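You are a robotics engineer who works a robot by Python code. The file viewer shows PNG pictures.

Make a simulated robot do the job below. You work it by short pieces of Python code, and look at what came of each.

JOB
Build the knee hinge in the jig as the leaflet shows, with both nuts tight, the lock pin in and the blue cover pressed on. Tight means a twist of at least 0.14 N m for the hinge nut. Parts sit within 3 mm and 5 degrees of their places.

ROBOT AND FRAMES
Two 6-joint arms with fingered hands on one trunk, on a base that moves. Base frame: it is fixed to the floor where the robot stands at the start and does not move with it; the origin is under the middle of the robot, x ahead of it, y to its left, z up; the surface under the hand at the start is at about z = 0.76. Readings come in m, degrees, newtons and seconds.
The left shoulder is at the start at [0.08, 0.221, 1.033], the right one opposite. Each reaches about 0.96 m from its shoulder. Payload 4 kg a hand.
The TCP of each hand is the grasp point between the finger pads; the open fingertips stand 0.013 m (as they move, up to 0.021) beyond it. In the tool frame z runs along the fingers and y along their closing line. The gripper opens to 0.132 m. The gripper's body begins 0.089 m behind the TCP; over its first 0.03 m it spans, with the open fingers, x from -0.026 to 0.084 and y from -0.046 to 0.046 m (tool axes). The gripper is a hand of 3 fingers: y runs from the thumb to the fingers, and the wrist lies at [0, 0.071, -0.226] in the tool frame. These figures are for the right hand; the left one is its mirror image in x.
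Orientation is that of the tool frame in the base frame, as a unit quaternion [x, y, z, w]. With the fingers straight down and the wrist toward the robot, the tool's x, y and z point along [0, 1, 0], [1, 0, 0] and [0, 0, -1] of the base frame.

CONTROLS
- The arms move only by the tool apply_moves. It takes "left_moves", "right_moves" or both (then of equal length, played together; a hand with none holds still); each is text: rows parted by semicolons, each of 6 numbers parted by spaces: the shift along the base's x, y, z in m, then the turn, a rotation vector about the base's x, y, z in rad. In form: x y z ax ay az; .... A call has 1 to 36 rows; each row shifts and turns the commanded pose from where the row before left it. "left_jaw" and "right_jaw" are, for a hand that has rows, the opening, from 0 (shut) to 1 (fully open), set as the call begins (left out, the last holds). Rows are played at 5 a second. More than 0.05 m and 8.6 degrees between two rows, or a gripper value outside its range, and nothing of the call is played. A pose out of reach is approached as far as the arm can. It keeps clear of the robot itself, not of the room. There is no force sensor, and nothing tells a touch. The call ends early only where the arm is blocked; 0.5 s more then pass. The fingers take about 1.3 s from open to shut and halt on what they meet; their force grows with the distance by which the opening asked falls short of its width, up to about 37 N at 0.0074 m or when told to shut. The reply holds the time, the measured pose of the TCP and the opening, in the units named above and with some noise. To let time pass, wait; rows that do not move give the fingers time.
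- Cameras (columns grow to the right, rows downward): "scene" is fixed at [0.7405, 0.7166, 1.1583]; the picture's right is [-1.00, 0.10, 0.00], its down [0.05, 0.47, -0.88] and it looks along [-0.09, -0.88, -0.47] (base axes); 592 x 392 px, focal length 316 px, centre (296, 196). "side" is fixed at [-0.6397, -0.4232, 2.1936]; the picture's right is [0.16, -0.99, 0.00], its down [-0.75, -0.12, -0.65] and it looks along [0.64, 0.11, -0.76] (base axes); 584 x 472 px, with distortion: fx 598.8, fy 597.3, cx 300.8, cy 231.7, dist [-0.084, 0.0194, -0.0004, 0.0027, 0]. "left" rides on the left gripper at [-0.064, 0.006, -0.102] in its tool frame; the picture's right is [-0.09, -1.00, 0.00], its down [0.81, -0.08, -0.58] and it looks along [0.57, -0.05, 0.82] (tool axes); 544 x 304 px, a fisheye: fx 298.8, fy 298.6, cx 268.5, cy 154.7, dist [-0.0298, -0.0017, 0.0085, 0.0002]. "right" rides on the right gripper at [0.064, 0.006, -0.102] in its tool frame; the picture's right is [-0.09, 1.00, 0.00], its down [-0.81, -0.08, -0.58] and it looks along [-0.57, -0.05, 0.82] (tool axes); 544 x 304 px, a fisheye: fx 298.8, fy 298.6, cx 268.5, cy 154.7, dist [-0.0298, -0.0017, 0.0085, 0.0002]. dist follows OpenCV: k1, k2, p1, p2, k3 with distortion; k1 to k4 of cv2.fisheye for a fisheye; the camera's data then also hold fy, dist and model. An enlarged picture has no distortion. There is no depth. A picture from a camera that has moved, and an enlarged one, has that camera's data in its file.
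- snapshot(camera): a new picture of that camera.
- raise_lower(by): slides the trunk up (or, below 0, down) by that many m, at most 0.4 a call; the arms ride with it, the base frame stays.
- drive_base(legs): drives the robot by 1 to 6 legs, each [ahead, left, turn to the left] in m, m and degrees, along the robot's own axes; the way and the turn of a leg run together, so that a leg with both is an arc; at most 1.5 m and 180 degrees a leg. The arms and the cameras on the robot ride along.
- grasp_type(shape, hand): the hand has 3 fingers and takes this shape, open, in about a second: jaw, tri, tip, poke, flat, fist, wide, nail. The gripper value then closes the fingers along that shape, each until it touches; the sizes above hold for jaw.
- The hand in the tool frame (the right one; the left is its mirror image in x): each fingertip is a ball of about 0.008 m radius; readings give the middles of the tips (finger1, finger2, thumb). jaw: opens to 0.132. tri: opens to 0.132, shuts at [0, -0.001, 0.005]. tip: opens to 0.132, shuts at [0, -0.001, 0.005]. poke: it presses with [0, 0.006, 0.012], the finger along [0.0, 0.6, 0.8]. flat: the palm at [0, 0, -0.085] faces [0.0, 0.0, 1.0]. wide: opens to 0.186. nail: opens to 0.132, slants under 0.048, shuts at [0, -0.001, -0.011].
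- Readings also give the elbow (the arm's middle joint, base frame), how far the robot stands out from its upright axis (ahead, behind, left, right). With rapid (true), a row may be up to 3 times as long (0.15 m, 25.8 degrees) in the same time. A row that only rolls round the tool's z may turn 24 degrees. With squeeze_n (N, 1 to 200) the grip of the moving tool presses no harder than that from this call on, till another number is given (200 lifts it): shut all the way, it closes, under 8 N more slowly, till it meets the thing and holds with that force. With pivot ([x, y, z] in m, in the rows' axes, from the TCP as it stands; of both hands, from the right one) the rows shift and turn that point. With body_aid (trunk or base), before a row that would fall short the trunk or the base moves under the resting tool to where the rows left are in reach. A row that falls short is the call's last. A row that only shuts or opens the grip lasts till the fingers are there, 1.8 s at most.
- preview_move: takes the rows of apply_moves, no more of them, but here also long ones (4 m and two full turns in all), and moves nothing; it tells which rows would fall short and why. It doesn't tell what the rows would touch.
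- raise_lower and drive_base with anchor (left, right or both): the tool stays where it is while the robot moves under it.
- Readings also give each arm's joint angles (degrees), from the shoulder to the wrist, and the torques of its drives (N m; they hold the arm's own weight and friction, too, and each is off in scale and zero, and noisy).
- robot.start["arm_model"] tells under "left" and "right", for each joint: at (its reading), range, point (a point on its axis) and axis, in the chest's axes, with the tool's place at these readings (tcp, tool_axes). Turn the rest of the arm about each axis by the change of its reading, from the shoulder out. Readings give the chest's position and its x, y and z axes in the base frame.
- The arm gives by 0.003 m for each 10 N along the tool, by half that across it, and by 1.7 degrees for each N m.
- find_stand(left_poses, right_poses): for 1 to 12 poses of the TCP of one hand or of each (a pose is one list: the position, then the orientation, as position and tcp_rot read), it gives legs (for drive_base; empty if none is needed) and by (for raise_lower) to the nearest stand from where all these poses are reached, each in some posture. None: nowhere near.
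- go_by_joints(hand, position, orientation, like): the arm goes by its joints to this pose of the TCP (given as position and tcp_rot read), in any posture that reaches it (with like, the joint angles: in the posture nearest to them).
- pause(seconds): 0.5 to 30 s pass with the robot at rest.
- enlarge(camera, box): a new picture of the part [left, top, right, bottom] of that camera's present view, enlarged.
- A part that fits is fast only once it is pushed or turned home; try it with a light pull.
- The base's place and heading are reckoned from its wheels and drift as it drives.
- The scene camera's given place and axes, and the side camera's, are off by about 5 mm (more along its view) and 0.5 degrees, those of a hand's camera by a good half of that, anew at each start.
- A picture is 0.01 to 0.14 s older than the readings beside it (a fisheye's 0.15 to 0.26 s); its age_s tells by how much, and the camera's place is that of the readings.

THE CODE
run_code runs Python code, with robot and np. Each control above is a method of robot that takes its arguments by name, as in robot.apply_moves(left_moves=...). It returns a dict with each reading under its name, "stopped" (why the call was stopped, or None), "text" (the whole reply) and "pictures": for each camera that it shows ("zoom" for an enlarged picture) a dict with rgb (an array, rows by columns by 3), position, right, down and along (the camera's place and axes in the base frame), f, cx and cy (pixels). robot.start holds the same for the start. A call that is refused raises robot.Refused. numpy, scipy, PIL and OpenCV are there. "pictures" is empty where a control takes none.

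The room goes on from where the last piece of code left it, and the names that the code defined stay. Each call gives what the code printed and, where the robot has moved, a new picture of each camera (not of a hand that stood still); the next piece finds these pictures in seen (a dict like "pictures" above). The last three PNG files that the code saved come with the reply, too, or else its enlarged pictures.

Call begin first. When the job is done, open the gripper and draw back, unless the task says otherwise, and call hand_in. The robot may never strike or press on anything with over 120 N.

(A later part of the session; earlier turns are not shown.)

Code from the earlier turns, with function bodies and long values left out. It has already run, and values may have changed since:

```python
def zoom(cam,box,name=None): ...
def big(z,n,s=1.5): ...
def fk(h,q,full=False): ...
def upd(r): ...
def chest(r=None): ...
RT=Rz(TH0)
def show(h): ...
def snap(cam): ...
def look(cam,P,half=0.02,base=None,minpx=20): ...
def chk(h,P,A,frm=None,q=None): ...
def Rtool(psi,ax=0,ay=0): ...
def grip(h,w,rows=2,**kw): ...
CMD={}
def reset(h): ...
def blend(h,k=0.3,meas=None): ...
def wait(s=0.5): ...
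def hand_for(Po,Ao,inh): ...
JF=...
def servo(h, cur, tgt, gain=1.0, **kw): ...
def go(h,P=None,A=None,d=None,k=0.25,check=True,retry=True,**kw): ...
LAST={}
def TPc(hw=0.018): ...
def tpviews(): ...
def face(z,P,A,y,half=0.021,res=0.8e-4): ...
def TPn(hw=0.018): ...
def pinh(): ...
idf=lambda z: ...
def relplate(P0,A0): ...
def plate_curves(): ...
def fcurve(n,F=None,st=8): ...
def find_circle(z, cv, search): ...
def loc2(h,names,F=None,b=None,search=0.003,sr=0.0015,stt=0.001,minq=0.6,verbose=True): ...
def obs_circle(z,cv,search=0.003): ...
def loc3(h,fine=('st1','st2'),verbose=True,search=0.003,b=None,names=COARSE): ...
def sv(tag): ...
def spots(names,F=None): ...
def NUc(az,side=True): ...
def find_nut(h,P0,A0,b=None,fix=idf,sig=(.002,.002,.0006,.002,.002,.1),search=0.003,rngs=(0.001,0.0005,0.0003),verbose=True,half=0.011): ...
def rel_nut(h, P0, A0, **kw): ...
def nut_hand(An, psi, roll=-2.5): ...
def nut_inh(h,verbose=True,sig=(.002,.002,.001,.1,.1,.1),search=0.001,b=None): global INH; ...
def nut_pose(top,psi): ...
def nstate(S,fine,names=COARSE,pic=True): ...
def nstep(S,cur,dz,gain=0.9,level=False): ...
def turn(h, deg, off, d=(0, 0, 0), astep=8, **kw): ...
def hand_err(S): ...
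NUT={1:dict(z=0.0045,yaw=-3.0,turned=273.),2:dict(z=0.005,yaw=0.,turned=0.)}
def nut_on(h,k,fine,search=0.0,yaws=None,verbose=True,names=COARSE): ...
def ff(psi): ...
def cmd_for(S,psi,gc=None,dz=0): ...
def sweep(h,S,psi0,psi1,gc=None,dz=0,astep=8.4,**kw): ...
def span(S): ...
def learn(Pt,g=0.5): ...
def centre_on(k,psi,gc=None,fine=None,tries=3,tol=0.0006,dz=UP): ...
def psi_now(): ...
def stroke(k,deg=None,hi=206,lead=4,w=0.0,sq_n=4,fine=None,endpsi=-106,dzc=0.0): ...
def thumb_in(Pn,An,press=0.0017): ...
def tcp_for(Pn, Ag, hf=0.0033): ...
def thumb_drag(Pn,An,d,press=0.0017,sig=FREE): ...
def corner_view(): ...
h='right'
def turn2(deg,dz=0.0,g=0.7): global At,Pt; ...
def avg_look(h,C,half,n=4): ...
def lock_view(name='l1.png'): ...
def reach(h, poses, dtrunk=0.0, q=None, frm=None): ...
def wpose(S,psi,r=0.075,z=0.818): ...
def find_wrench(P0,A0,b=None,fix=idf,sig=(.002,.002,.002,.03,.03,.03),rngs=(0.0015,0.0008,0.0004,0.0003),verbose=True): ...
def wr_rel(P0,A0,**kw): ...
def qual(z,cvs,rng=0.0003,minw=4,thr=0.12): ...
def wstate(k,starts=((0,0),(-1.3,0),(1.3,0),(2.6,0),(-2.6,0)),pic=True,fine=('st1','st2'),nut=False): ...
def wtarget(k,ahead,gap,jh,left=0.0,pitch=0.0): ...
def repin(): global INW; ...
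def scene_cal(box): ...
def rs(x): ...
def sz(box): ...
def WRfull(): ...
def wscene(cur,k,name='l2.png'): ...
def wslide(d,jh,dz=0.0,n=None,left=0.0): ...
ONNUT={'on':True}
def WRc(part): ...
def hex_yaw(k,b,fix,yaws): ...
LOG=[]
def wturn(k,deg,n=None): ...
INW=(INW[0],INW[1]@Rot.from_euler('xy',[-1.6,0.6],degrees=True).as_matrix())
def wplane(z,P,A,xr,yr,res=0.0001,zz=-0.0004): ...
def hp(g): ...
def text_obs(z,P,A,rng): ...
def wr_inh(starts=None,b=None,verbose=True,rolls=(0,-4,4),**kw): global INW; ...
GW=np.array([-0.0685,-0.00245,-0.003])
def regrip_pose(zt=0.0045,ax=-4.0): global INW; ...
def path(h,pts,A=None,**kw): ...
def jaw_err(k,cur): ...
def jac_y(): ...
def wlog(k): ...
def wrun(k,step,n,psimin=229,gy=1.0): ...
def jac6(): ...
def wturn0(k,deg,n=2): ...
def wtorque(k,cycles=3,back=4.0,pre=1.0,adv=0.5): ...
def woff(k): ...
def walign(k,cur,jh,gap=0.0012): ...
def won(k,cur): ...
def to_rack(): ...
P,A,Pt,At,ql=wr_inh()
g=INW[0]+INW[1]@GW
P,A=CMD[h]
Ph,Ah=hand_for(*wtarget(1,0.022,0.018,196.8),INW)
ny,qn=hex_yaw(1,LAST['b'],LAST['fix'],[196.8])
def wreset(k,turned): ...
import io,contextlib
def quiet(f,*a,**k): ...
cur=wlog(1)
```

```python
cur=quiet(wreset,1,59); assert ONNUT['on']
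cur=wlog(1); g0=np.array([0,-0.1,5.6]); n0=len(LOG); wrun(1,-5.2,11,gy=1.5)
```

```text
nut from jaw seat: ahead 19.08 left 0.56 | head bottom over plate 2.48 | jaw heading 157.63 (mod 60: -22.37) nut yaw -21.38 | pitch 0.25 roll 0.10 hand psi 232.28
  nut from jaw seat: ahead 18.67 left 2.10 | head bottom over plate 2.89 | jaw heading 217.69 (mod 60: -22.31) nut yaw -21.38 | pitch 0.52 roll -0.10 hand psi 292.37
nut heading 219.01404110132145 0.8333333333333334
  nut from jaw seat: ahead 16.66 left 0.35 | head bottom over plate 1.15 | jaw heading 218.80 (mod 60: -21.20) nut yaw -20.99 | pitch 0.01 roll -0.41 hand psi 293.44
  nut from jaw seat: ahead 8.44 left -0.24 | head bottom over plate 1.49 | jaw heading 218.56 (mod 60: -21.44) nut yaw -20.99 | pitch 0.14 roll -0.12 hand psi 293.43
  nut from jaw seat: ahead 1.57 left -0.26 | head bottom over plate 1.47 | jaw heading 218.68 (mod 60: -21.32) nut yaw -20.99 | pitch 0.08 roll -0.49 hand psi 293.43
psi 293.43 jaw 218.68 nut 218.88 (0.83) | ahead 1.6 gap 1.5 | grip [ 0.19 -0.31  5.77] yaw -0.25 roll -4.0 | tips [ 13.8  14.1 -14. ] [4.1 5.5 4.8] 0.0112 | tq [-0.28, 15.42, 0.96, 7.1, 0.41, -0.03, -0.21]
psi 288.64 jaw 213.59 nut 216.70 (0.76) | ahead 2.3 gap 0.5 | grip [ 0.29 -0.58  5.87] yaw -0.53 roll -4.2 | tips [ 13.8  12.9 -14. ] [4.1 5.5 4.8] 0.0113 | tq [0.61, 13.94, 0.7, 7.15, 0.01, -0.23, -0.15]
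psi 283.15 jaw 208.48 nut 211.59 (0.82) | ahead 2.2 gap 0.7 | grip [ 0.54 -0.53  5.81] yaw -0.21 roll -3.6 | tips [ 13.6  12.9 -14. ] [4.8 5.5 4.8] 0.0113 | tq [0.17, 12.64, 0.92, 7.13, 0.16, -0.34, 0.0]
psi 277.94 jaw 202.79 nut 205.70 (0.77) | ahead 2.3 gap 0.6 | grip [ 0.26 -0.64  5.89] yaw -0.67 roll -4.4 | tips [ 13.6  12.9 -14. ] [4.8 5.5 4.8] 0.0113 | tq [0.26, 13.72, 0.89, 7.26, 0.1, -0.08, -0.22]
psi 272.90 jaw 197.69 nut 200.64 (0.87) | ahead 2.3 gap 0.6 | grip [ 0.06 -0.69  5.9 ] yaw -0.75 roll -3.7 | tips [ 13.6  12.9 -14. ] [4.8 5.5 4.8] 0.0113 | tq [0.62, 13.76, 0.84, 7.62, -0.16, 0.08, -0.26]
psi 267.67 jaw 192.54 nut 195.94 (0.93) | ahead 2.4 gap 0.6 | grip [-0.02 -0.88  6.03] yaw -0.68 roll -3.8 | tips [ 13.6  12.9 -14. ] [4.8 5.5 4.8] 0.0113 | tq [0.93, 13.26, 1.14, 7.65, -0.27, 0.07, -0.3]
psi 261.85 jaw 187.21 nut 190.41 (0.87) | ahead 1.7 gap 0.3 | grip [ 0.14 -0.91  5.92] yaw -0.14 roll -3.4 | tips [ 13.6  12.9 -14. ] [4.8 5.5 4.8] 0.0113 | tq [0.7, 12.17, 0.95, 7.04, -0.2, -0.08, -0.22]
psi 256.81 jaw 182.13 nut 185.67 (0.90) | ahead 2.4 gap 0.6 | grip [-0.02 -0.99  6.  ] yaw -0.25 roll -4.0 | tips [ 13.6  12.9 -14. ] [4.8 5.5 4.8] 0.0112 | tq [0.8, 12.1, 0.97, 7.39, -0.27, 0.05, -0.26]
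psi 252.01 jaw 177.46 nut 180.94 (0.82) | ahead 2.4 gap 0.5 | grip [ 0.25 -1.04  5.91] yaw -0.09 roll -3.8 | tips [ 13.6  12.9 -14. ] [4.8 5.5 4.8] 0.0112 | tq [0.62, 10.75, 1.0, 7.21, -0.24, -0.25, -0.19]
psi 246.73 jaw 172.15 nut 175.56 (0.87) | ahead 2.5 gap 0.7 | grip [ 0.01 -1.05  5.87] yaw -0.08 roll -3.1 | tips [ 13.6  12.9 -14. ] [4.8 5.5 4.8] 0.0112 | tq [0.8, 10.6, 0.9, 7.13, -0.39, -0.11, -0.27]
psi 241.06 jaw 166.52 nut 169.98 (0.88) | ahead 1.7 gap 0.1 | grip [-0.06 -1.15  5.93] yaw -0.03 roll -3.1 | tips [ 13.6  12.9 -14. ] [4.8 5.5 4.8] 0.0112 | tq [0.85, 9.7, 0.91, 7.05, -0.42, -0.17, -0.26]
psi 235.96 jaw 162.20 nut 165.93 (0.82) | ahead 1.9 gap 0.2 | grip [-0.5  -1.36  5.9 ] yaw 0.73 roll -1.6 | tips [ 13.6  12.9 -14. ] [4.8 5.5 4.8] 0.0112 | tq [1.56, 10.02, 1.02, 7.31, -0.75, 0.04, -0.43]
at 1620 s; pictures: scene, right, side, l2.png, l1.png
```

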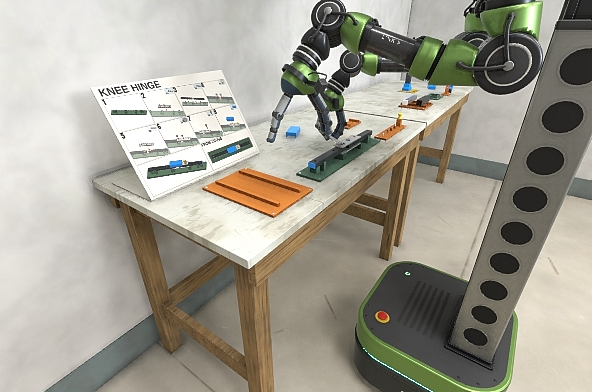

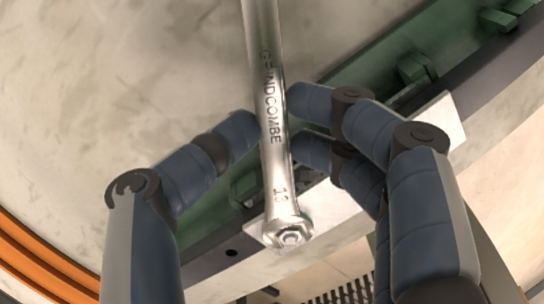

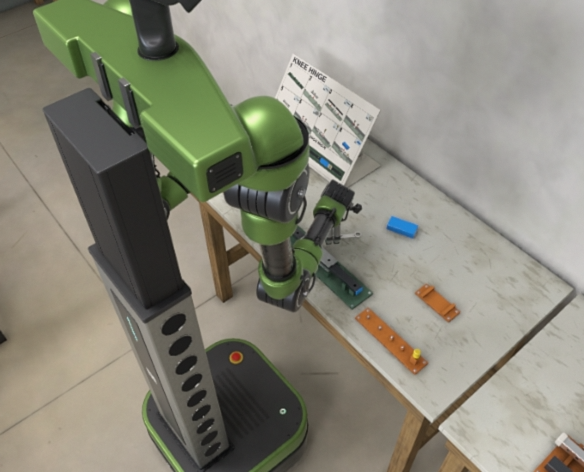

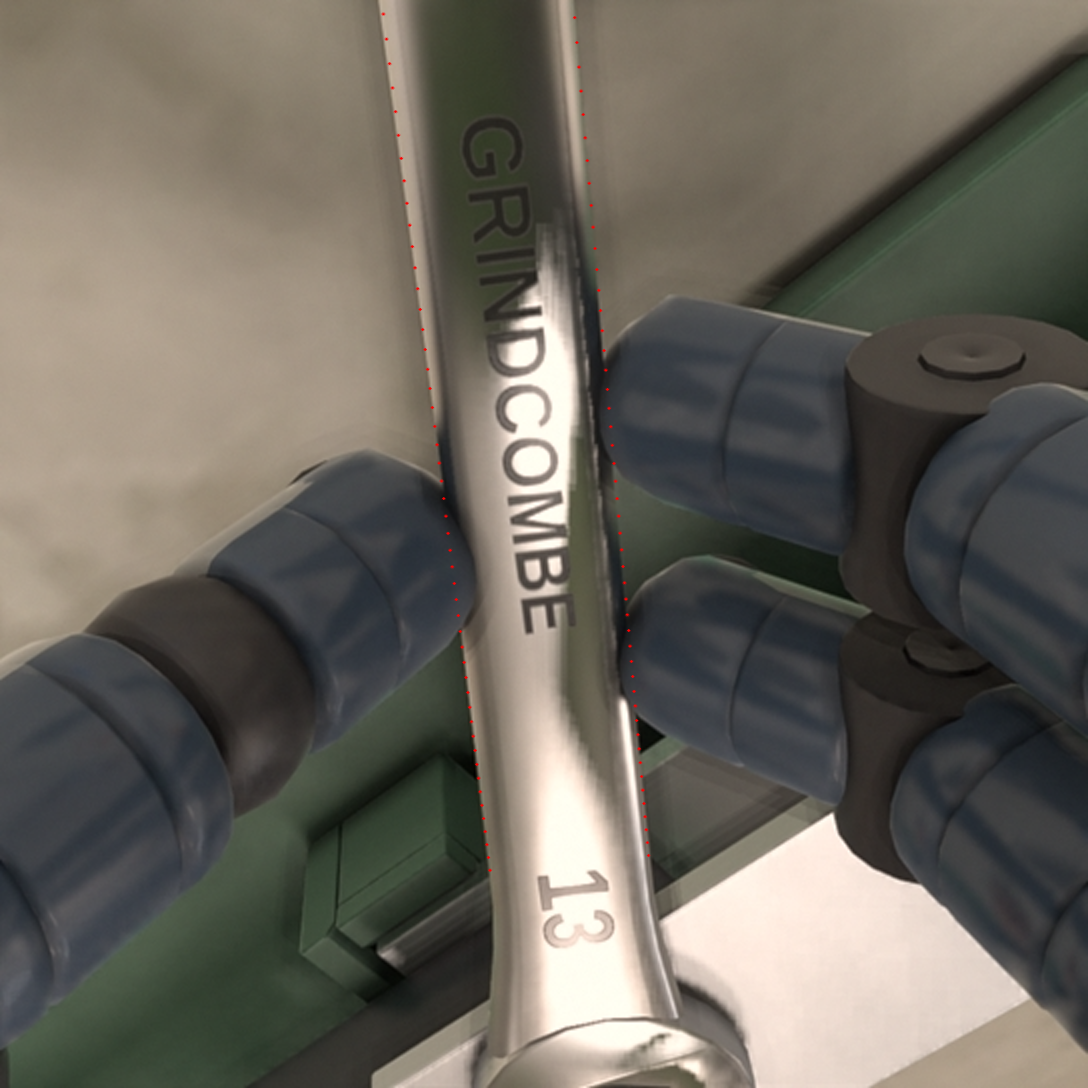

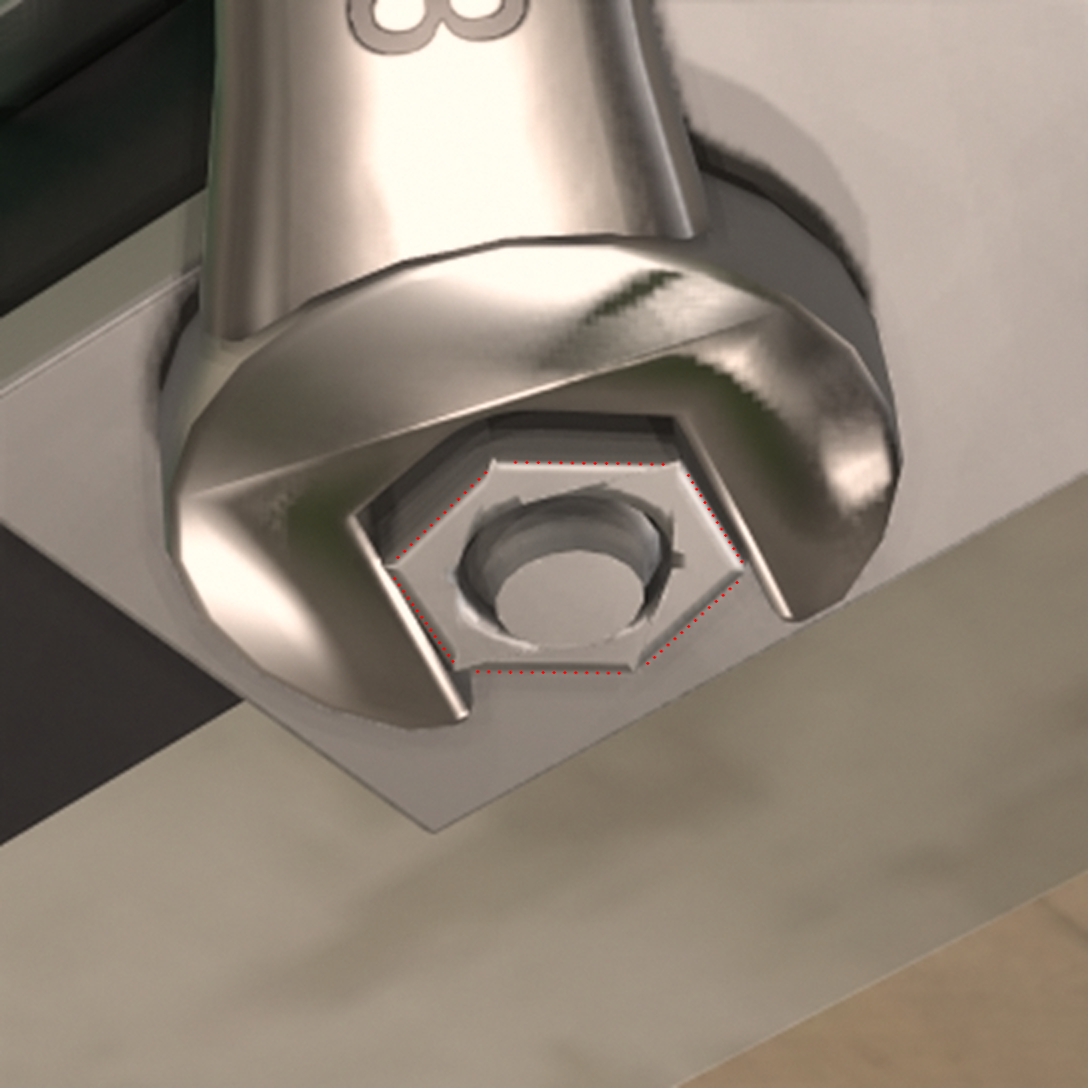

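```python
def J_at(k,psi):
    S=JF['st%d'%k][0]; A=Rtool(psi,-3.5); P=S-A@[-0.070,0.002,0.003]; q=chk(h,P,A)[1]; T,A_,pts,axs=fk(h,q,True)
    return np.array([np.r_[A_.T@np.cross(a,T-p),A_.T@a] for p,a in zip(pts,axs)])
def twist(k,base,rows):
    B=np.array([np.r_[p,t] for p,t in base]); co=[np.polyfit(B[:,0],B[:,1+j],1) for j in range(7)]
    for p,t in rows:
        d=np.array(t)-[np.polyval(c,p) for c in co]; J=J_at(k,p); u=[0,1,3,4,5,6]; W=1/np.array([.15,.3,.2,.06,.06,.04]); pr=1/np.array([3,8,0.7,0.02,0.02,0.03])
        x=np.linalg.lstsq(np.vstack([J[u]*W[:,None],np.diag(pr)]),np.r_[d[u]*W,np.zeros(6)],rcond=None)[0]
        print('nut',k,'psi %.0f'%p,'F',x[:3].round(2),'twist %.3f'%(0.070*x[1]+x[5]))
L1=[l for l in LOG if l[0]==1]; twist(1,[(l[1],l[5]) for l in L1[1:9]],[(l[1],l[5]) for l in L1[-8:]])
base2=[(267.68,[-0.43,13.12,0.81,7.2,0.36,-0.06,-0.16]),(264.69,[-0.67,12.3,0.99,6.89,0.52,-0.36,-0.03]),(260.57,[-0.43,11.71,0.79,6.92,0.37,-0.2,-0.08]),(256.72,[-0.23,12.77,0.98,7.44,0.26,0.08,-0.23]),(252.72,[-0.69,11.2,1.12,7.01,0.53,-0.3,0.03]),(248.6,[-0.58,11.19,0.84,7.16,0.49,-0.24,-0.06]),(244.65,[-0.28,11.1,0.91,7.54,0.34,0.0,-0.19]),(240.72,[-0.51,10.44,0.96,7.26,0.47,-0.13,-0.1])]
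L2=[l for l in LOG if l[0]==2 and len(l)>5]; twist(2,base2,[(l[1],l[5]) for l in L2[-9:-2]])
```

```text
nut 1 psi 273 F [ 0.48  1.92 -0.08] twist 0.139
nut 1 psi 268 F [ 0.78  2.44 -0.17] twist 0.170
nut 1 psi 262 F [0.12 2.37 0.39] twist 0.172
nut 1 psi 257 F [0.79 2.28 0.12] twist 0.170
nut 1 psi 252 F [-0.15  3.09 -0.01] twist 0.219
nut 1 psi 247 F [0.83 2.92 0.35] twist 0.208
nut 1 psi 241 F [0.94 3.21 0.43] twist 0.234
nut 1 psi 236 F [2.89 3.12 0.28] twist 0.228
nut 2 psi 270 F [0.19 2.2  0.8 ] twist 0.172
nut 2 psi 266 F [1.47 2.8  0.44] twist 0.220
nut 2 psi 262 F [1.83 2.18 0.62] twist 0.172
nut 2 psi 258 F [1.95 2.69 0.64] twist 0.204
nut 2 psi 254 F [1.44 2.9  0.54] twist 0.223
nut 2 psi 250 F [1.78 2.73 0.54] twist 0.199
nut 2 psi 246 F [2.34 3.07 0.77] twist 0.233
at 1620 s; pictures: none, as the robot has not moved
```

```python
cur=wturn(1,-3); cur=wturn(1,-3); L1=[l for l in LOG if l[0]==1]; twist(1,[(l[1],l[5]) for l in L1[1:9]],[(l[1],l[5]) for l in L1[-2:]])
cur=wturn(1,1.5); cur=quiet(woff,1); NUT[1]['z']-=58/360*0.00125
P,A=CMD[h]; path(h,[(P+[0.003,0,0.012],4)]); wait(); cur=quiet(wstate,1,pic=False)
servo(h,cur,wtarget(2,0.018,0.012,177.7),n=10); wait(); cur=quiet(wstate,2,pic=False)
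servo(h,cur,wtarget(2,0.0165,0.004,177.7),n=4); wait(); cur=quiet(wstate,2,pic=False)
ny,qn=hex_yaw(2,LAST['b'],LAST['fix'],[177.7]); print('nut heading',ny,qn); NUT[2]['yaw']=(ny+30)%60-30
cur=quiet(walign,2,cur,ny); cur=wstate(2); wscene(cur,2)
```

```text
psi 233.14 jaw 158.71 nut 162.29 (0.82) | ahead 2.1 gap 0.4 | grip [-0.57 -1.31  6.08] yaw 0.08 roll -1.7 | tips [ 13.6  12.9 -14. ] [4.8 5.5 4.8] 0.0114 | tq [1.01, 9.48, 1.04, 7.36, -0.71, -0.11, -0.39]
psi 229.96 jaw 155.99 nut 159.80 (0.85) | ahead 1.6 gap 0.1 | grip [-0.28 -1.11  6.  ] yaw 0.51 roll -1.7 | tips [ 13.6  12.9 -14. ] [4.8 5.5 4.8] 0.0118 | tq [0.71, 8.82, 1.0, 6.82, -0.35, -0.3, -0.27]
nut 1 psi 233 F [2.26 3.3  0.07] twist 0.228
nut 1 psi 230 F [1.04 3.29 0.45] twist 0.233
psi 231.28 jaw 156.27 nut 159.70 (0.85) | ahead 1.8 gap 0.2 | grip [-0.43 -0.75  5.94] yaw -0.53 roll -1.9 | tips [ 13.6  12.9 -14. ] [4.8 5.5 4.8] 0.0119 | tq [0.55, 10.07, 0.87, 7.63, -0.37, 0.05, -0.32]
  nut from jaw seat: ahead 18.94 left -1.24 | head bottom over plate 0.42 | jaw heading 159.94 (mod 60: -20.06) nut yaw -19.42 | pitch -0.77 roll -0.42 hand psi 234.73
  nut from jaw seat: ahead 22.54 left -1.26 | head bottom over plate 12.86 | jaw heading 160.11 (mod 60: -19.89) nut yaw -19.42 | pitch -0.84 roll -0.55 hand psi 234.91
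  nut from jaw seat: ahead 18.30 left 0.13 | head bottom over plate 12.16 | jaw heading 177.71 (mod 60: -2.29) nut yaw -2.28 | pitch -0.02 roll 0.06 hand psi 252.50
  nut from jaw seat: ahead 16.40 left 0.65 | head bottom over plate 4.18 | jaw heading 177.73 (mod 60: -2.27) nut yaw -2.28 | pitch -0.01 roll 1.42 hand psi 252.51
nut heading 177.8365552288071 0.9761904761904762
  nut from jaw seat: ahead 15.46 left -0.07 | head bottom over plate 1.77 | jaw heading 177.79 (mod 60: -2.21) nut yaw -2.16 | pitch 0.24 roll -0.52 hand psi 252.56
loc ['lock', 'sLf', 'Lc', 'Rc', 'sRf', 'st1', 'st2'] {'st1': 0.71, 'st2': 0.8} rot [-0.03 -0.19 -0.04] t [1.14 1.59 0.49] res [0.05 0.07 0.05 0.41 0.1  0.16 0.08]
wrench text [0.82, 0.67, 0.83, 0.82, 0.94] res 0.17 q 0.83 [-0.23 -0.16] head in tool [-68.68   2.1    3.7 ] grip [-0.15 -0.19  6.08] yaw in tool -0.26 roll in tool -3.0 w 0.0114
  nut from jaw seat: ahead 15.46 left -0.08 | head bottom over plate 1.77 | jaw heading 177.79 (mod 60: -2.21) nut yaw -2.16 | pitch 0.25 roll -0.53 hand psi 252.56
at 1637 s; pictures: scene, right, side, l1.png, l2.png
```

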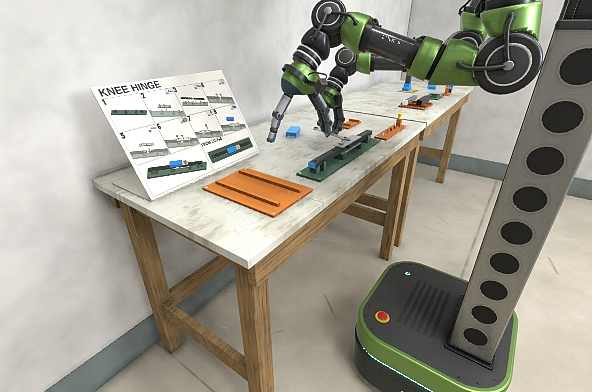

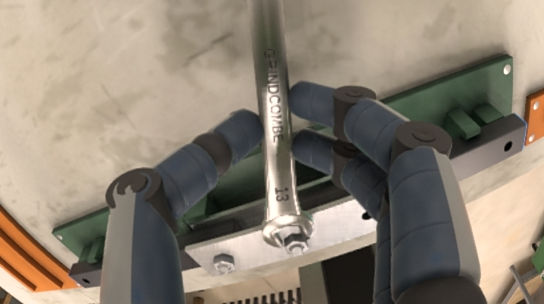

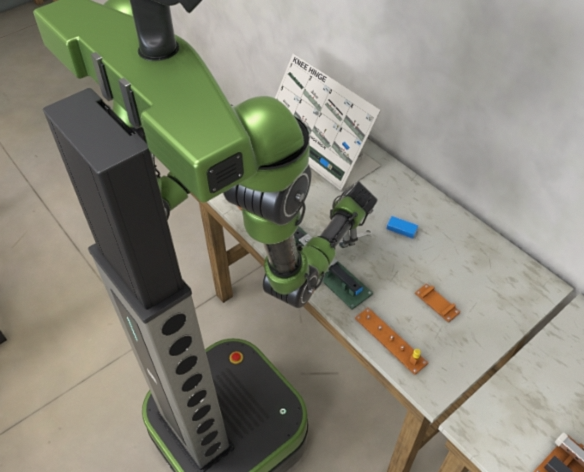

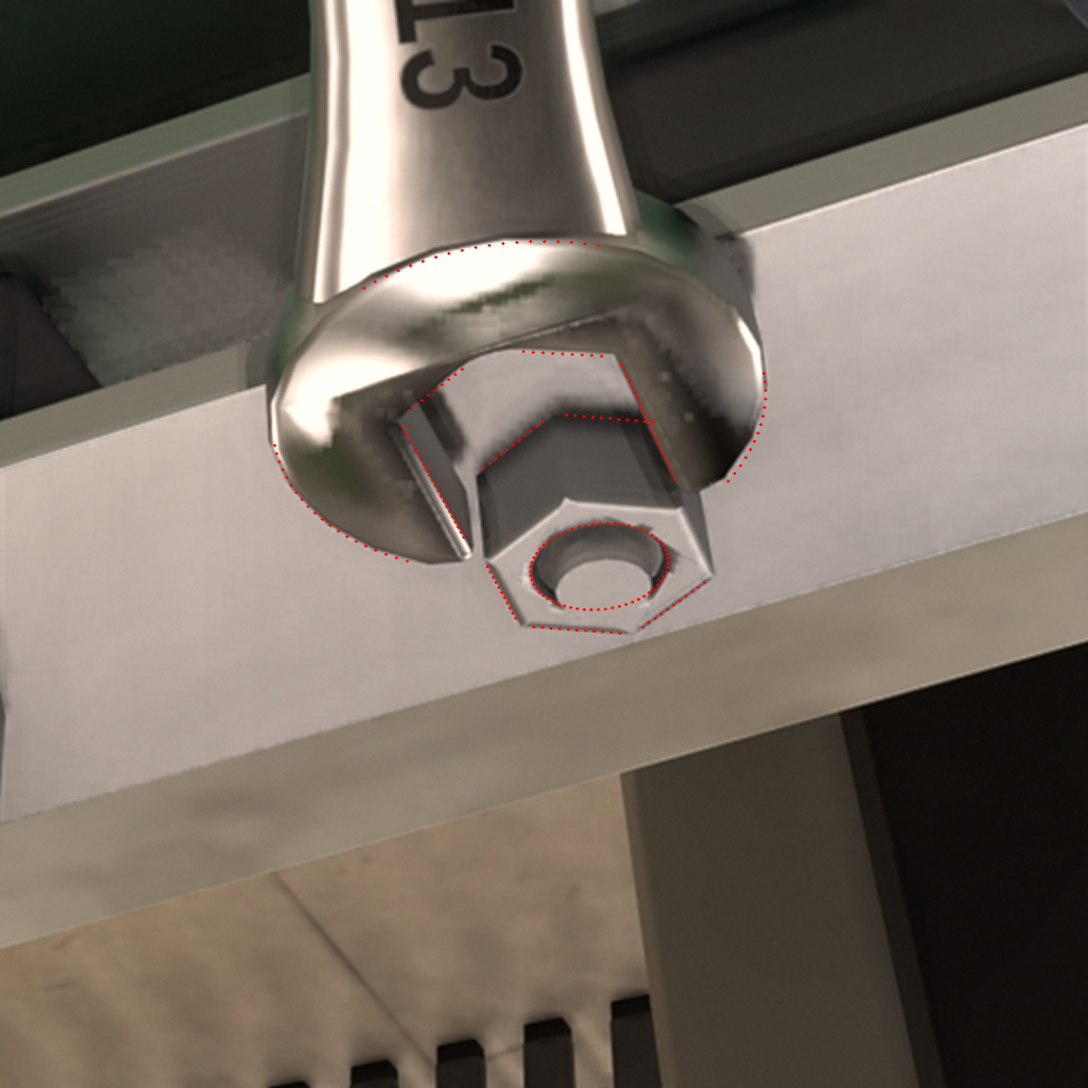

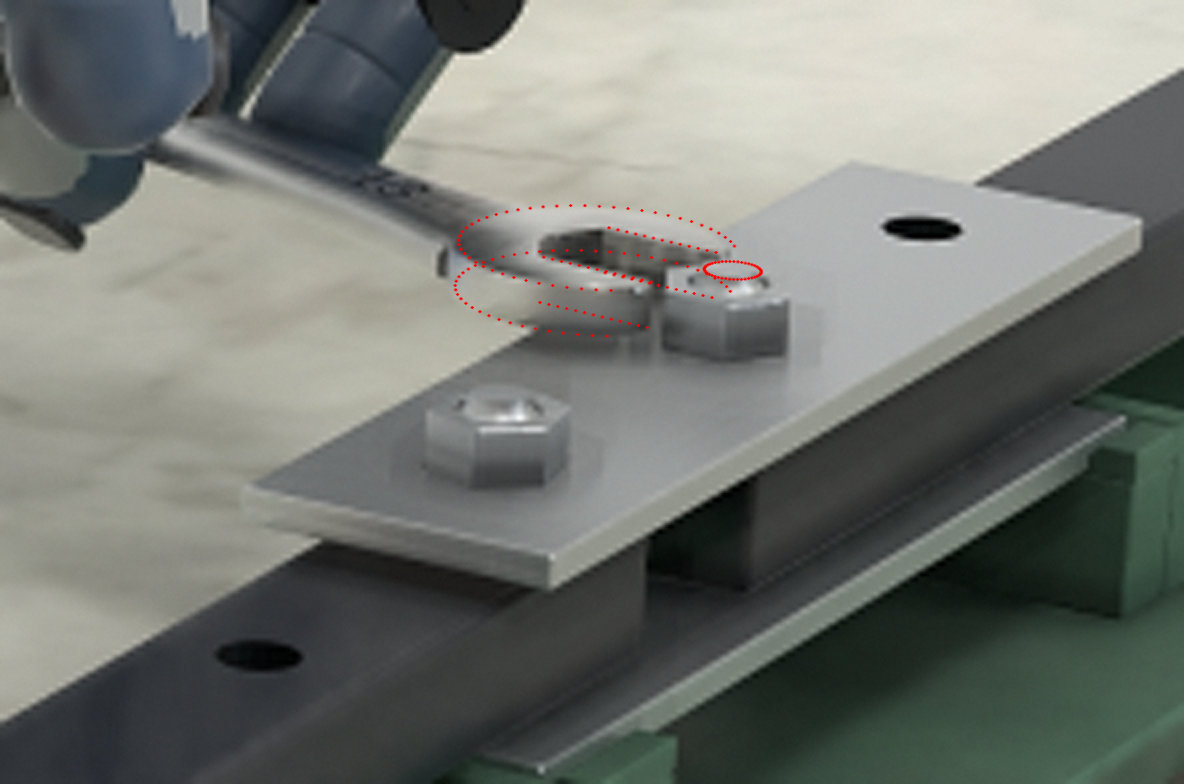

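```python
cur=quiet(won,2,cur); assert ONNUT['on']
cur=wlog(2); g0=np.array([0,-0.1,5.9]); n0=len(LOG); wrun(2,-3.5,5,gy=1.6)
twist(2,base2,[(l[1],l[5]) for l in LOG[n0:]])
```

```text
nut from jaw seat: ahead 9.77 left -0.22 | head bottom over plate 2.28 | jaw heading 177.37 (mod 60: -2.63) nut yaw -2.16 | pitch 0.35 roll -0.37 hand psi 252.54
  nut from jaw seat: ahead 1.02 left -0.19 | head bottom over plate 0.58 | jaw heading 178.12 (mod 60: -1.88) nut yaw -2.16 | pitch 0.36 roll -1.24 hand psi 252.56
psi 252.56 jaw 178.12 nut 177.47 (0.83) | ahead 1.0 gap 0.6 | grip [ 0.06 -0.31  6.19] yaw 0.08 roll -4.2 | tips [ 14.7  14.  -14.3] [4.5 5.7 3.9] 0.0113 | tq [-0.5, 11.03, 0.87, 7.32, 0.51, -0.02, -0.11]
psi 249.36 jaw 174.74 nut 177.41 (0.82) | ahead 1.1 gap 0.4 | grip [-0.09 -0.59  6.24] yaw -0.11 roll -2.7 | tips [ 13.5  14.  -14.3] [5.3 5.7 3.9] 0.011 | tq [-0.11, 10.85, 0.9, 7.31, 0.18, 0.07, -0.19]
psi 245.93 jaw 172.09 nut 175.61 (0.87) | ahead 1.1 gap 0.5 | grip [-0.07 -1.47  6.32] yaw 0.67 roll -1.9 | tips [ 13.5  13.  -14.3] [5.3 5.3 3.9] 0.0108 | tq [0.68, 9.07, 0.76, 6.91, -0.18, -0.27, -0.16]
psi 241.91 jaw 168.06 nut 171.77 (0.80) | ahead 0.8 gap -0.2 | grip [ 0.09 -1.66  5.9 ] yaw 0.62 roll -3.0 | tips [ 12.   13.  -14.4] [4.3 5.3 4.3] 0.0127 | tq [0.46, 8.75, 0.91, 6.89, -0.1, -0.41, -0.11]
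psi 238.93 jaw 165.03 nut 168.80 (0.51) | ahead 0.9 gap 0.3 | grip [-0.21 -1.63  5.85] yaw 0.56 roll -3.0 | tips [ 12.   13.  -14.4] [4.3 5.3 4.3] 0.0128 | tq [0.71, 8.66, 0.99, 7.32, -0.32, -0.23, -0.19]
psi 235.00 jaw 161.84 nut 165.62 (0.63) | ahead 0.9 gap 0.3 | grip [-0.21 -1.71  5.8 ] yaw 1.30 roll -3.0 | tips [ 11.6  13.  -14.4] [5.3 5.3 4.3] 0.0127 | tq [0.57, 8.56, 1.01, 7.13, -0.37, -0.24, -0.25]
load
nut 2 psi 249 F [1.06 0.19 0.63] twist 0.022
nut 2 psi 246 F [0.95 2.69 0.75] twist 0.209
nut 2 psi 242 F [0.48 2.83 0.45] twist 0.218
nut 2 psi 239 F [1.59 2.87 0.28] twist 0.227
nut 2 psi 235 F [1.88 2.66 0.57] twist 0.196
at 1649 s; pictures: scene, right, side, l2.png, l1.png
```

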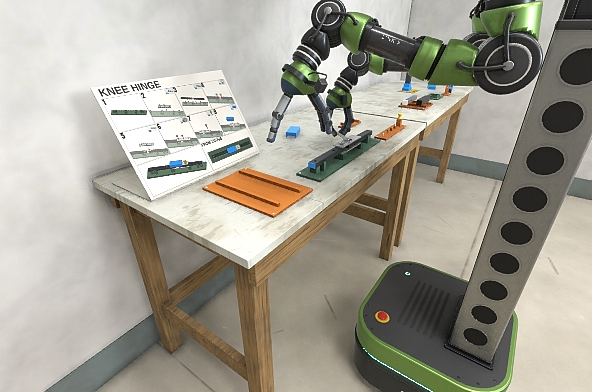

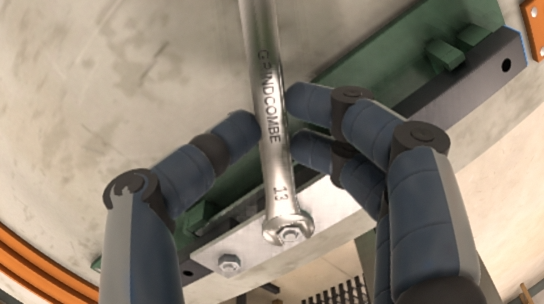

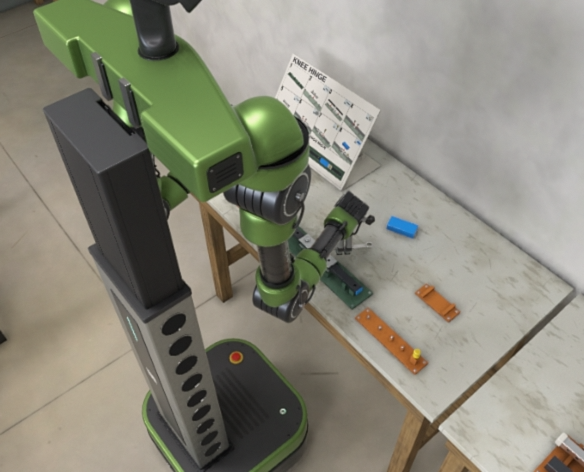

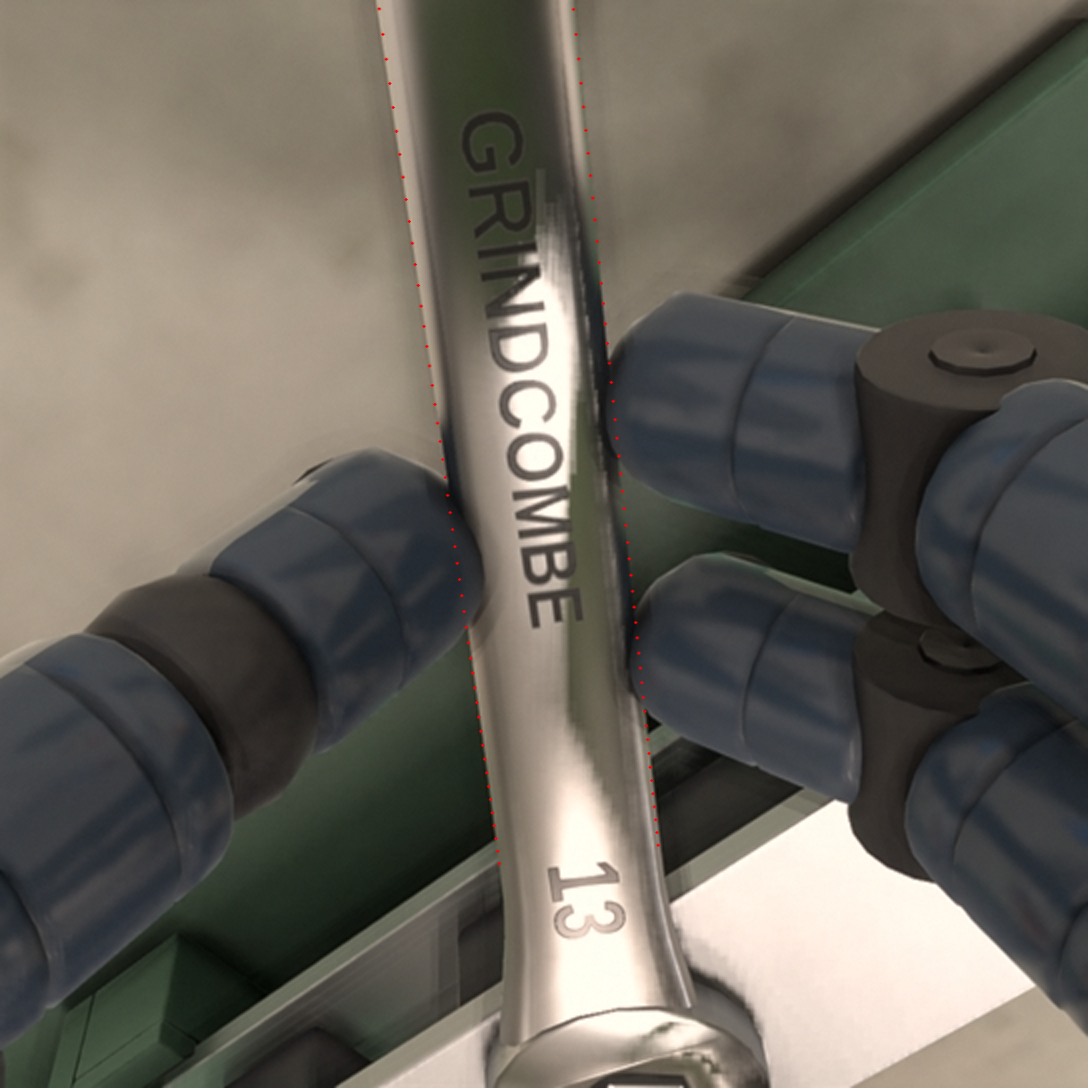

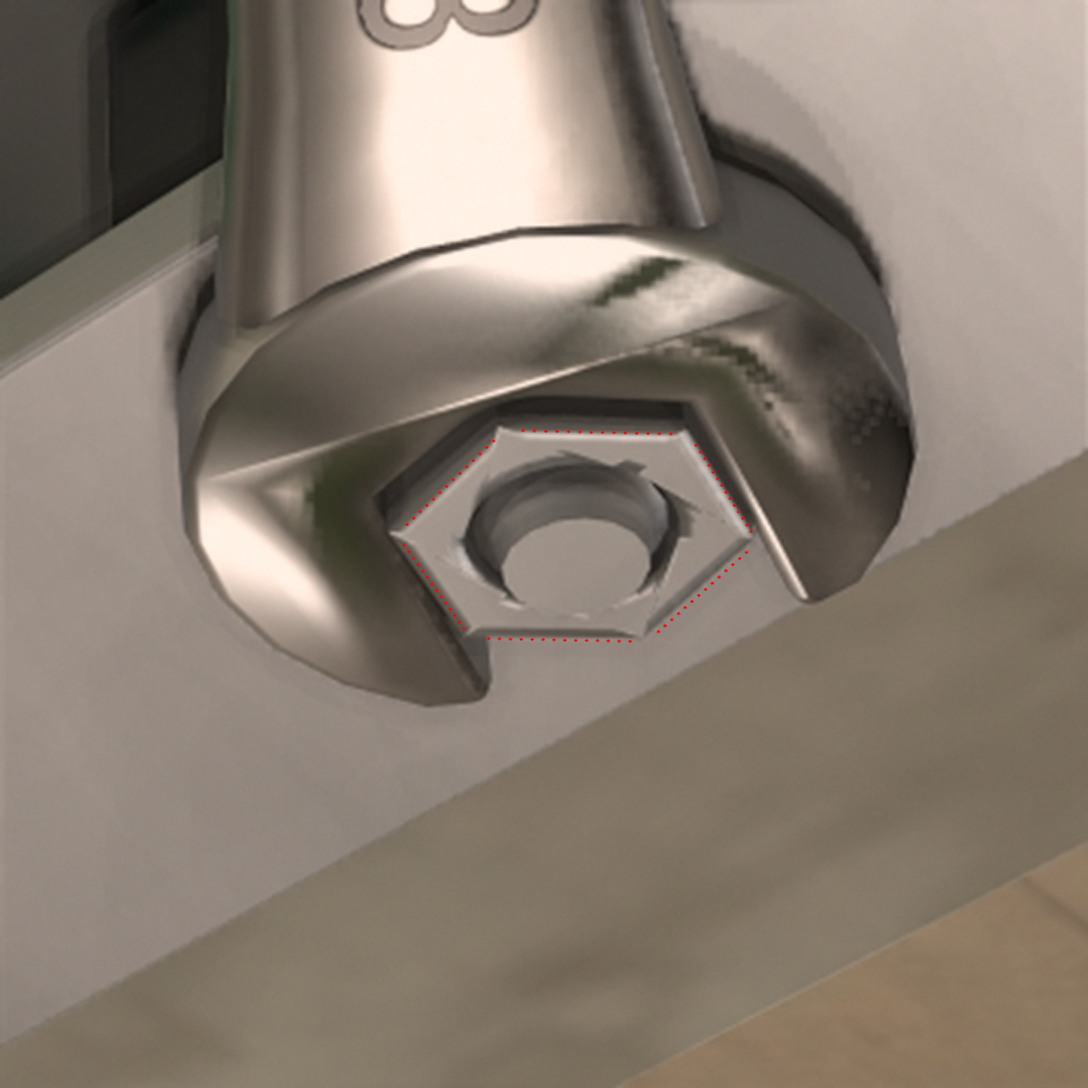

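```python
cur=wturn(2,1.5); cur=quiet(woff,2); NUT[2]['z']-=11/360*0.00125
P,A=to_rack(); big(zoom('scene',[339,112,363,130]),'l3.png',1.6)
```

```text
!! off [-1.5 -2.1 -3.3] 0.9 ["right joints allow a turn about the tool's z of: [20.0, -90.0]"]
psi 236.55 jaw 162.29 nut 165.63 (0.67) | ahead 1.0 gap 0.3 | grip [-0.34 -1.11  5.69] yaw 0.21 roll -3.1 | tips [ 13.3  13.  -14.2] [5.2 5.3 2.5] 0.0131 | tq [0.38, 10.08, 0.79, 7.6, -0.15, 0.21, -0.29]
  nut from jaw seat: ahead 17.82 left 0.36 | head bottom over plate 1.12 | jaw heading 165.38 (mod 60: -14.62) nut yaw -14.15 | pitch -0.43 roll -1.92 hand psi 240.08
wrench text [0.92, 0.95, 0.97, 0.98, 0.91] res 0.10 q 0.83 [-0.13 -0.1 ] head in tool [-68.66   1.39   4.57] grip [-0.12 -0.96  6.5 ] yaw in tool -0.09 roll in tool -0.3 w 0.0113
wrench text [0.95, 0.98, 1.0, 1.0, 0.97] res 0.05 q 0.80 [-0.15 -0.07] head in tool [-68.72   1.99   4.63] grip [-0.18 -0.4   6.69] yaw in tool -0.08 roll in tool -0.7 w 0.0108
grip point [ 0.7107 -0.2623  0.7854] tilt [-0.2385 -0.074 ] chest 1.4619
at 1672 s; pictures: scene, right, side, l3.png
```

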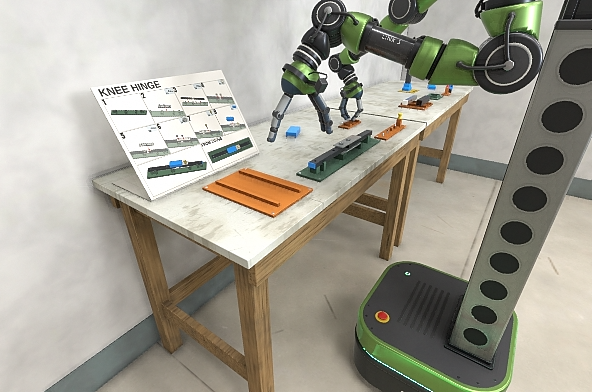

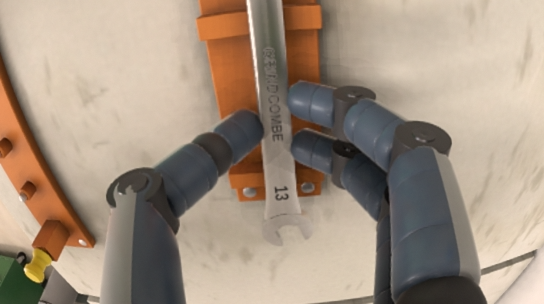

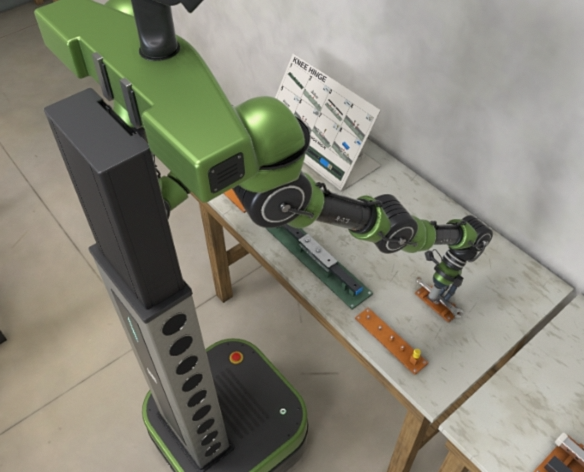

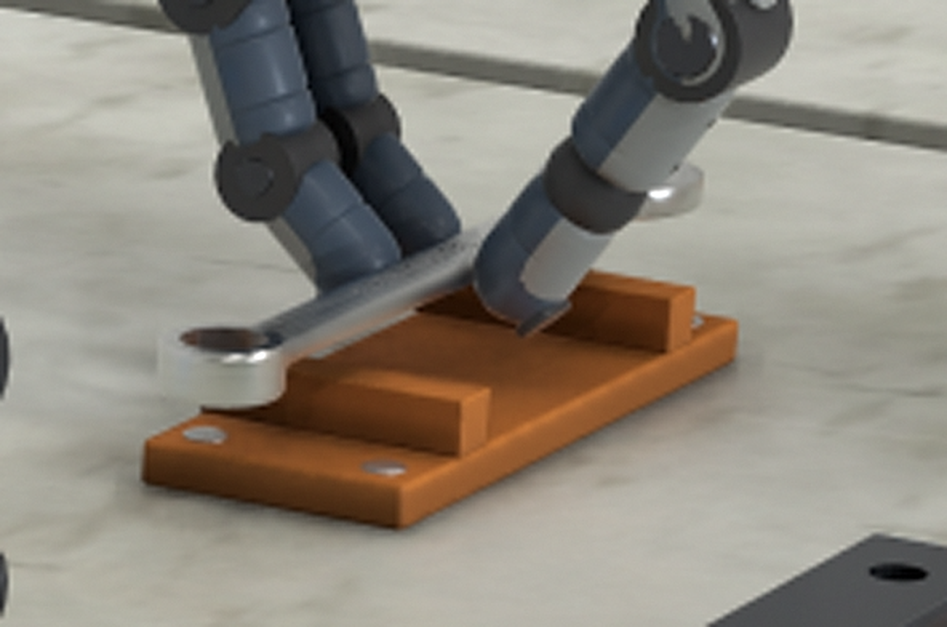

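```python
P,A=CMD[h]; path(h,[(P+[-0.0025,-0.002,-0.0066],5)]); wait()
grip(h,0.022,rows=2); wait(); P,A,Pt,At,ql=wr_inh(); print(P,np.degrees(A[2,:2]),np.degrees(np.arctan2(A[1,0],A[0,0])))
P,A=CMD[h]; go(h,P+[0,0,0.024],Rtool(0,-3),k=0,n=4); blend(h,1.0); turn(h,-90,(0,0,0),squeeze_n=200,jaw=0.06/0.132); go(h,[0.68,-0.26,0.86],Rtool(-90),k=0); wait()
big(zoom('side',[400,265,480,335]),'l1.png',1.2)
PIN=np.array([0.5212,-0.3484,0.8213]); b=snap(h); z=look(h,PIN+[0,0,-0.02],0.03,b); big(z,'l2.png',1.6)
for dt in (0,0.05,0.095):
    print(dt,[ (ps,reach(h,[([0.56,-0.3,0.86],Rtool(-90)),([0.56,-0.3,0.86],Rtool(ps)),([0.5212,-0.3484,0.814],Rtool(ps)),([0.5212,-0.3484,0.87],Rtool(ps)),([0.547,0.028,0.87],Rtool(ps)),([0.547,0.028,0.825],Rtool(ps))],dt)[0][1:]) for ps in (-170,-135,-90,-45,0,45,80)])
```

```text
wrench text [0.96, 0.98, 1.0, 1.0, 0.98] res 0.04 q 0.80 [-0.16 -0.07] head in tool [-68.73   2.18   5.27] grip [-0.21 -0.38  7.6 ] yaw in tool -0.01 roll in tool -2.3 w 0.0214
[ 0.7103 -0.3328  0.7814] [-0.1116 -1.7883] -89.76077663907091
0 [(-170, [3.2, 45.0, 39.5, -32.5, -35.0]), (-135, [3.3, 25.5, 18.3, 16.9, 18.2]), (-90, [-0.6, 0.1, -6.9, -4.9, 32.3]), (-45, [-17.1, -14.3, -20.6, -20.5, 4.7]), (0, [-19.0, -11.3, -15.1, -22.6, -13.7]), (45, [-19.0, 7.6, 5.9, -19.5, -15.8]), (80, [-19.0, 28.8, 27.6, -8.1, -4.9])]
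0.05 [(-170, [10.0, 51.2, 47.7, -35.3, -38.4]), (-135, [10.1, 32.1, 24.7, 19.8, 21.2]), (-90, [6.4, 7.4, 0.2, 2.0, 38.8]), (-45, [-8.7, -5.6, -12.1, -12.2, 11.6]), (0, [-10.3, -2.9, -7.3, -14.2, -5.4]), (45, [-10.4, 14.5, 12.4, -11.1, -7.2]), (80, [-10.3, 35.3, 34.1, -0.8, 2.6])]
0.095 [(-170, [16.5, 56.5, 53.9, -38.4, -42.5]), (-135, [16.6, 38.2, 30.6, 22.9, 24.8]), (-90, [13.1, 14.6, 7.1, 8.6, 44.8]), (-45, [-0.4, 3.2, -4.0, -4.3, 18.2]), (0, [-1.8, 5.5, 0.2, -6.4, 2.8]), (45, [-1.9, 21.2, 18.6, -3.2, 1.3]), (80, [-1.8, 41.3, 40.0, 6.1, 9.9])]
at 1681 s; pictures: scene, right, side, l1.png, l2.png
```

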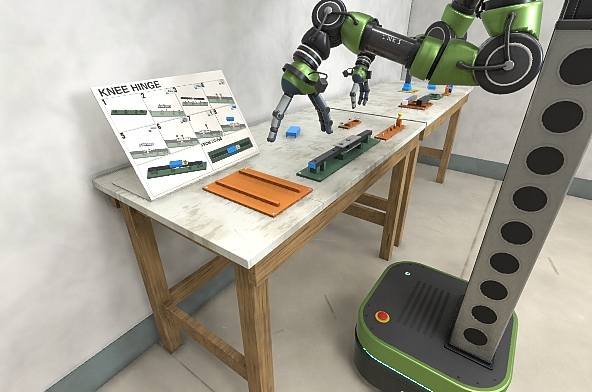

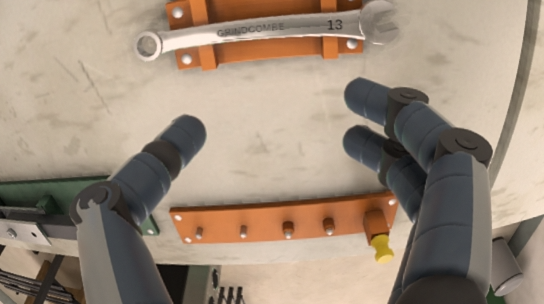

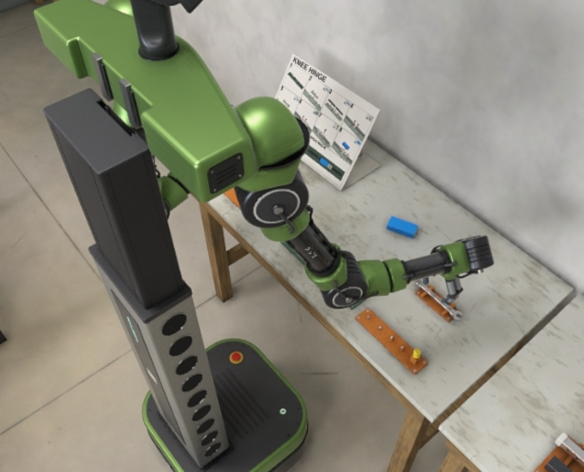

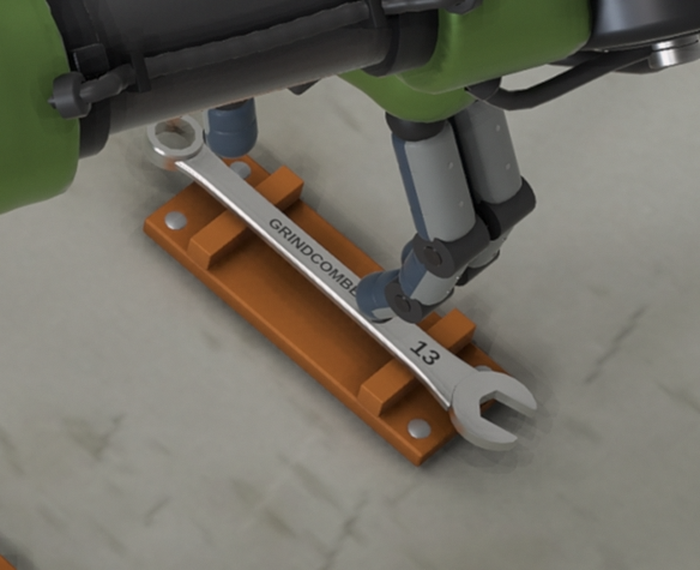

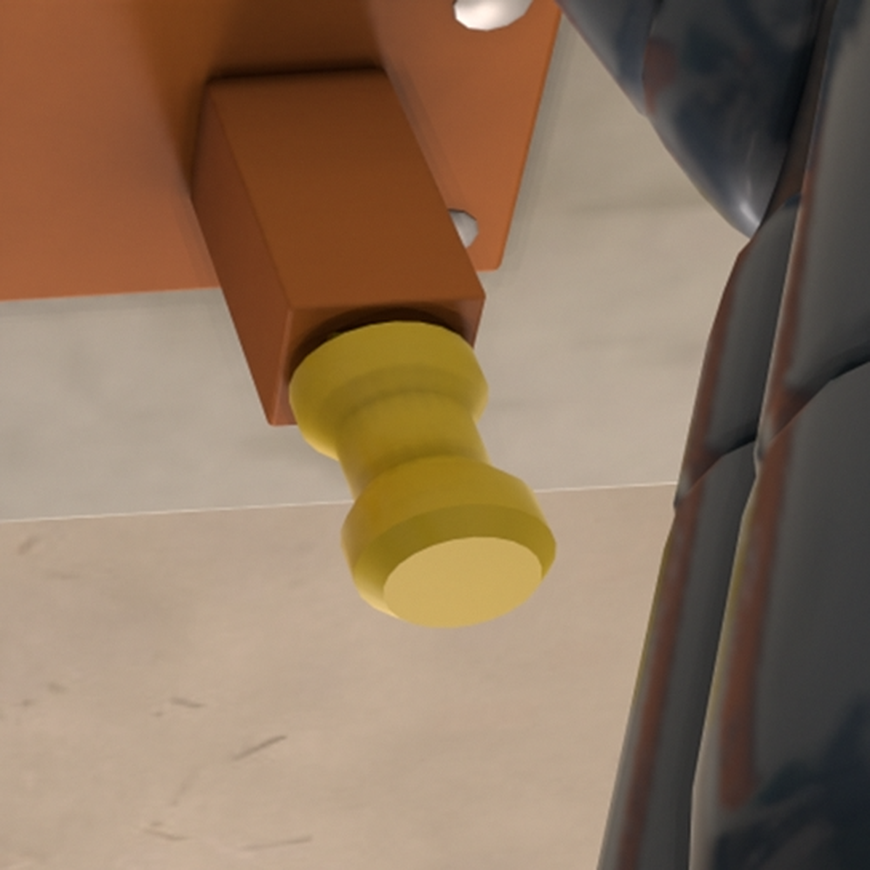

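```python
r=upd(robot.raise_lower(by=0.09,anchor='both')); print(r['stopped'],RT.T@chest()[0]); reset('right'); reset('left')
def cam_over(C,psi,ay,height):
    A=Rtool(psi,0,ay); return np.array([C[0],C[1],C[2]+height])-A@[0.064,0.006,-0.102],A
Pv,Av=cam_over([0.5473,0.0278,0.8092],-120,12,0.15); print(Pv,chk(h,Pv,Av))
go(h,[0.60,-0.05,0.87],Rtool(-110),k=0); go(h,Pv,Av,k=0); wait(); show(h)
Lh=lock_view()
```

```text
None [0.143  0.079  1.5491]
[0.5145 0.0537 0.8461] (np.float64(25.4), array([-35.3, -14.8,   0. ,  92.4,  11.2, -37.2, 145.1]), np.float64(1.173))
right P [0.5138 0.0549 0.8465] psi 239.85 z-axis [ 0.1833 -0.1005 -0.9779] w 0.06 q [-35.8, -15.2, 0.0, 92.8, 10.6, -36.7, 146.0] t 1687.2
loc ['sLf', 'Lb', 'Lc', 'st1', 'st2'] {'st1': 1.0, 'st2': 1.0} rot [ 0.17 -0.   -0.02] t [-0.12  0.09 -1.04] res [0.01 0.08 0.03 0.09 0.3 ]
cam [0.546  0.0305 0.9616]
plate hole [546.2333  28.0192 809.2   ] 1.0
at 1687 s; pictures: scene, right, side, l1.png
```

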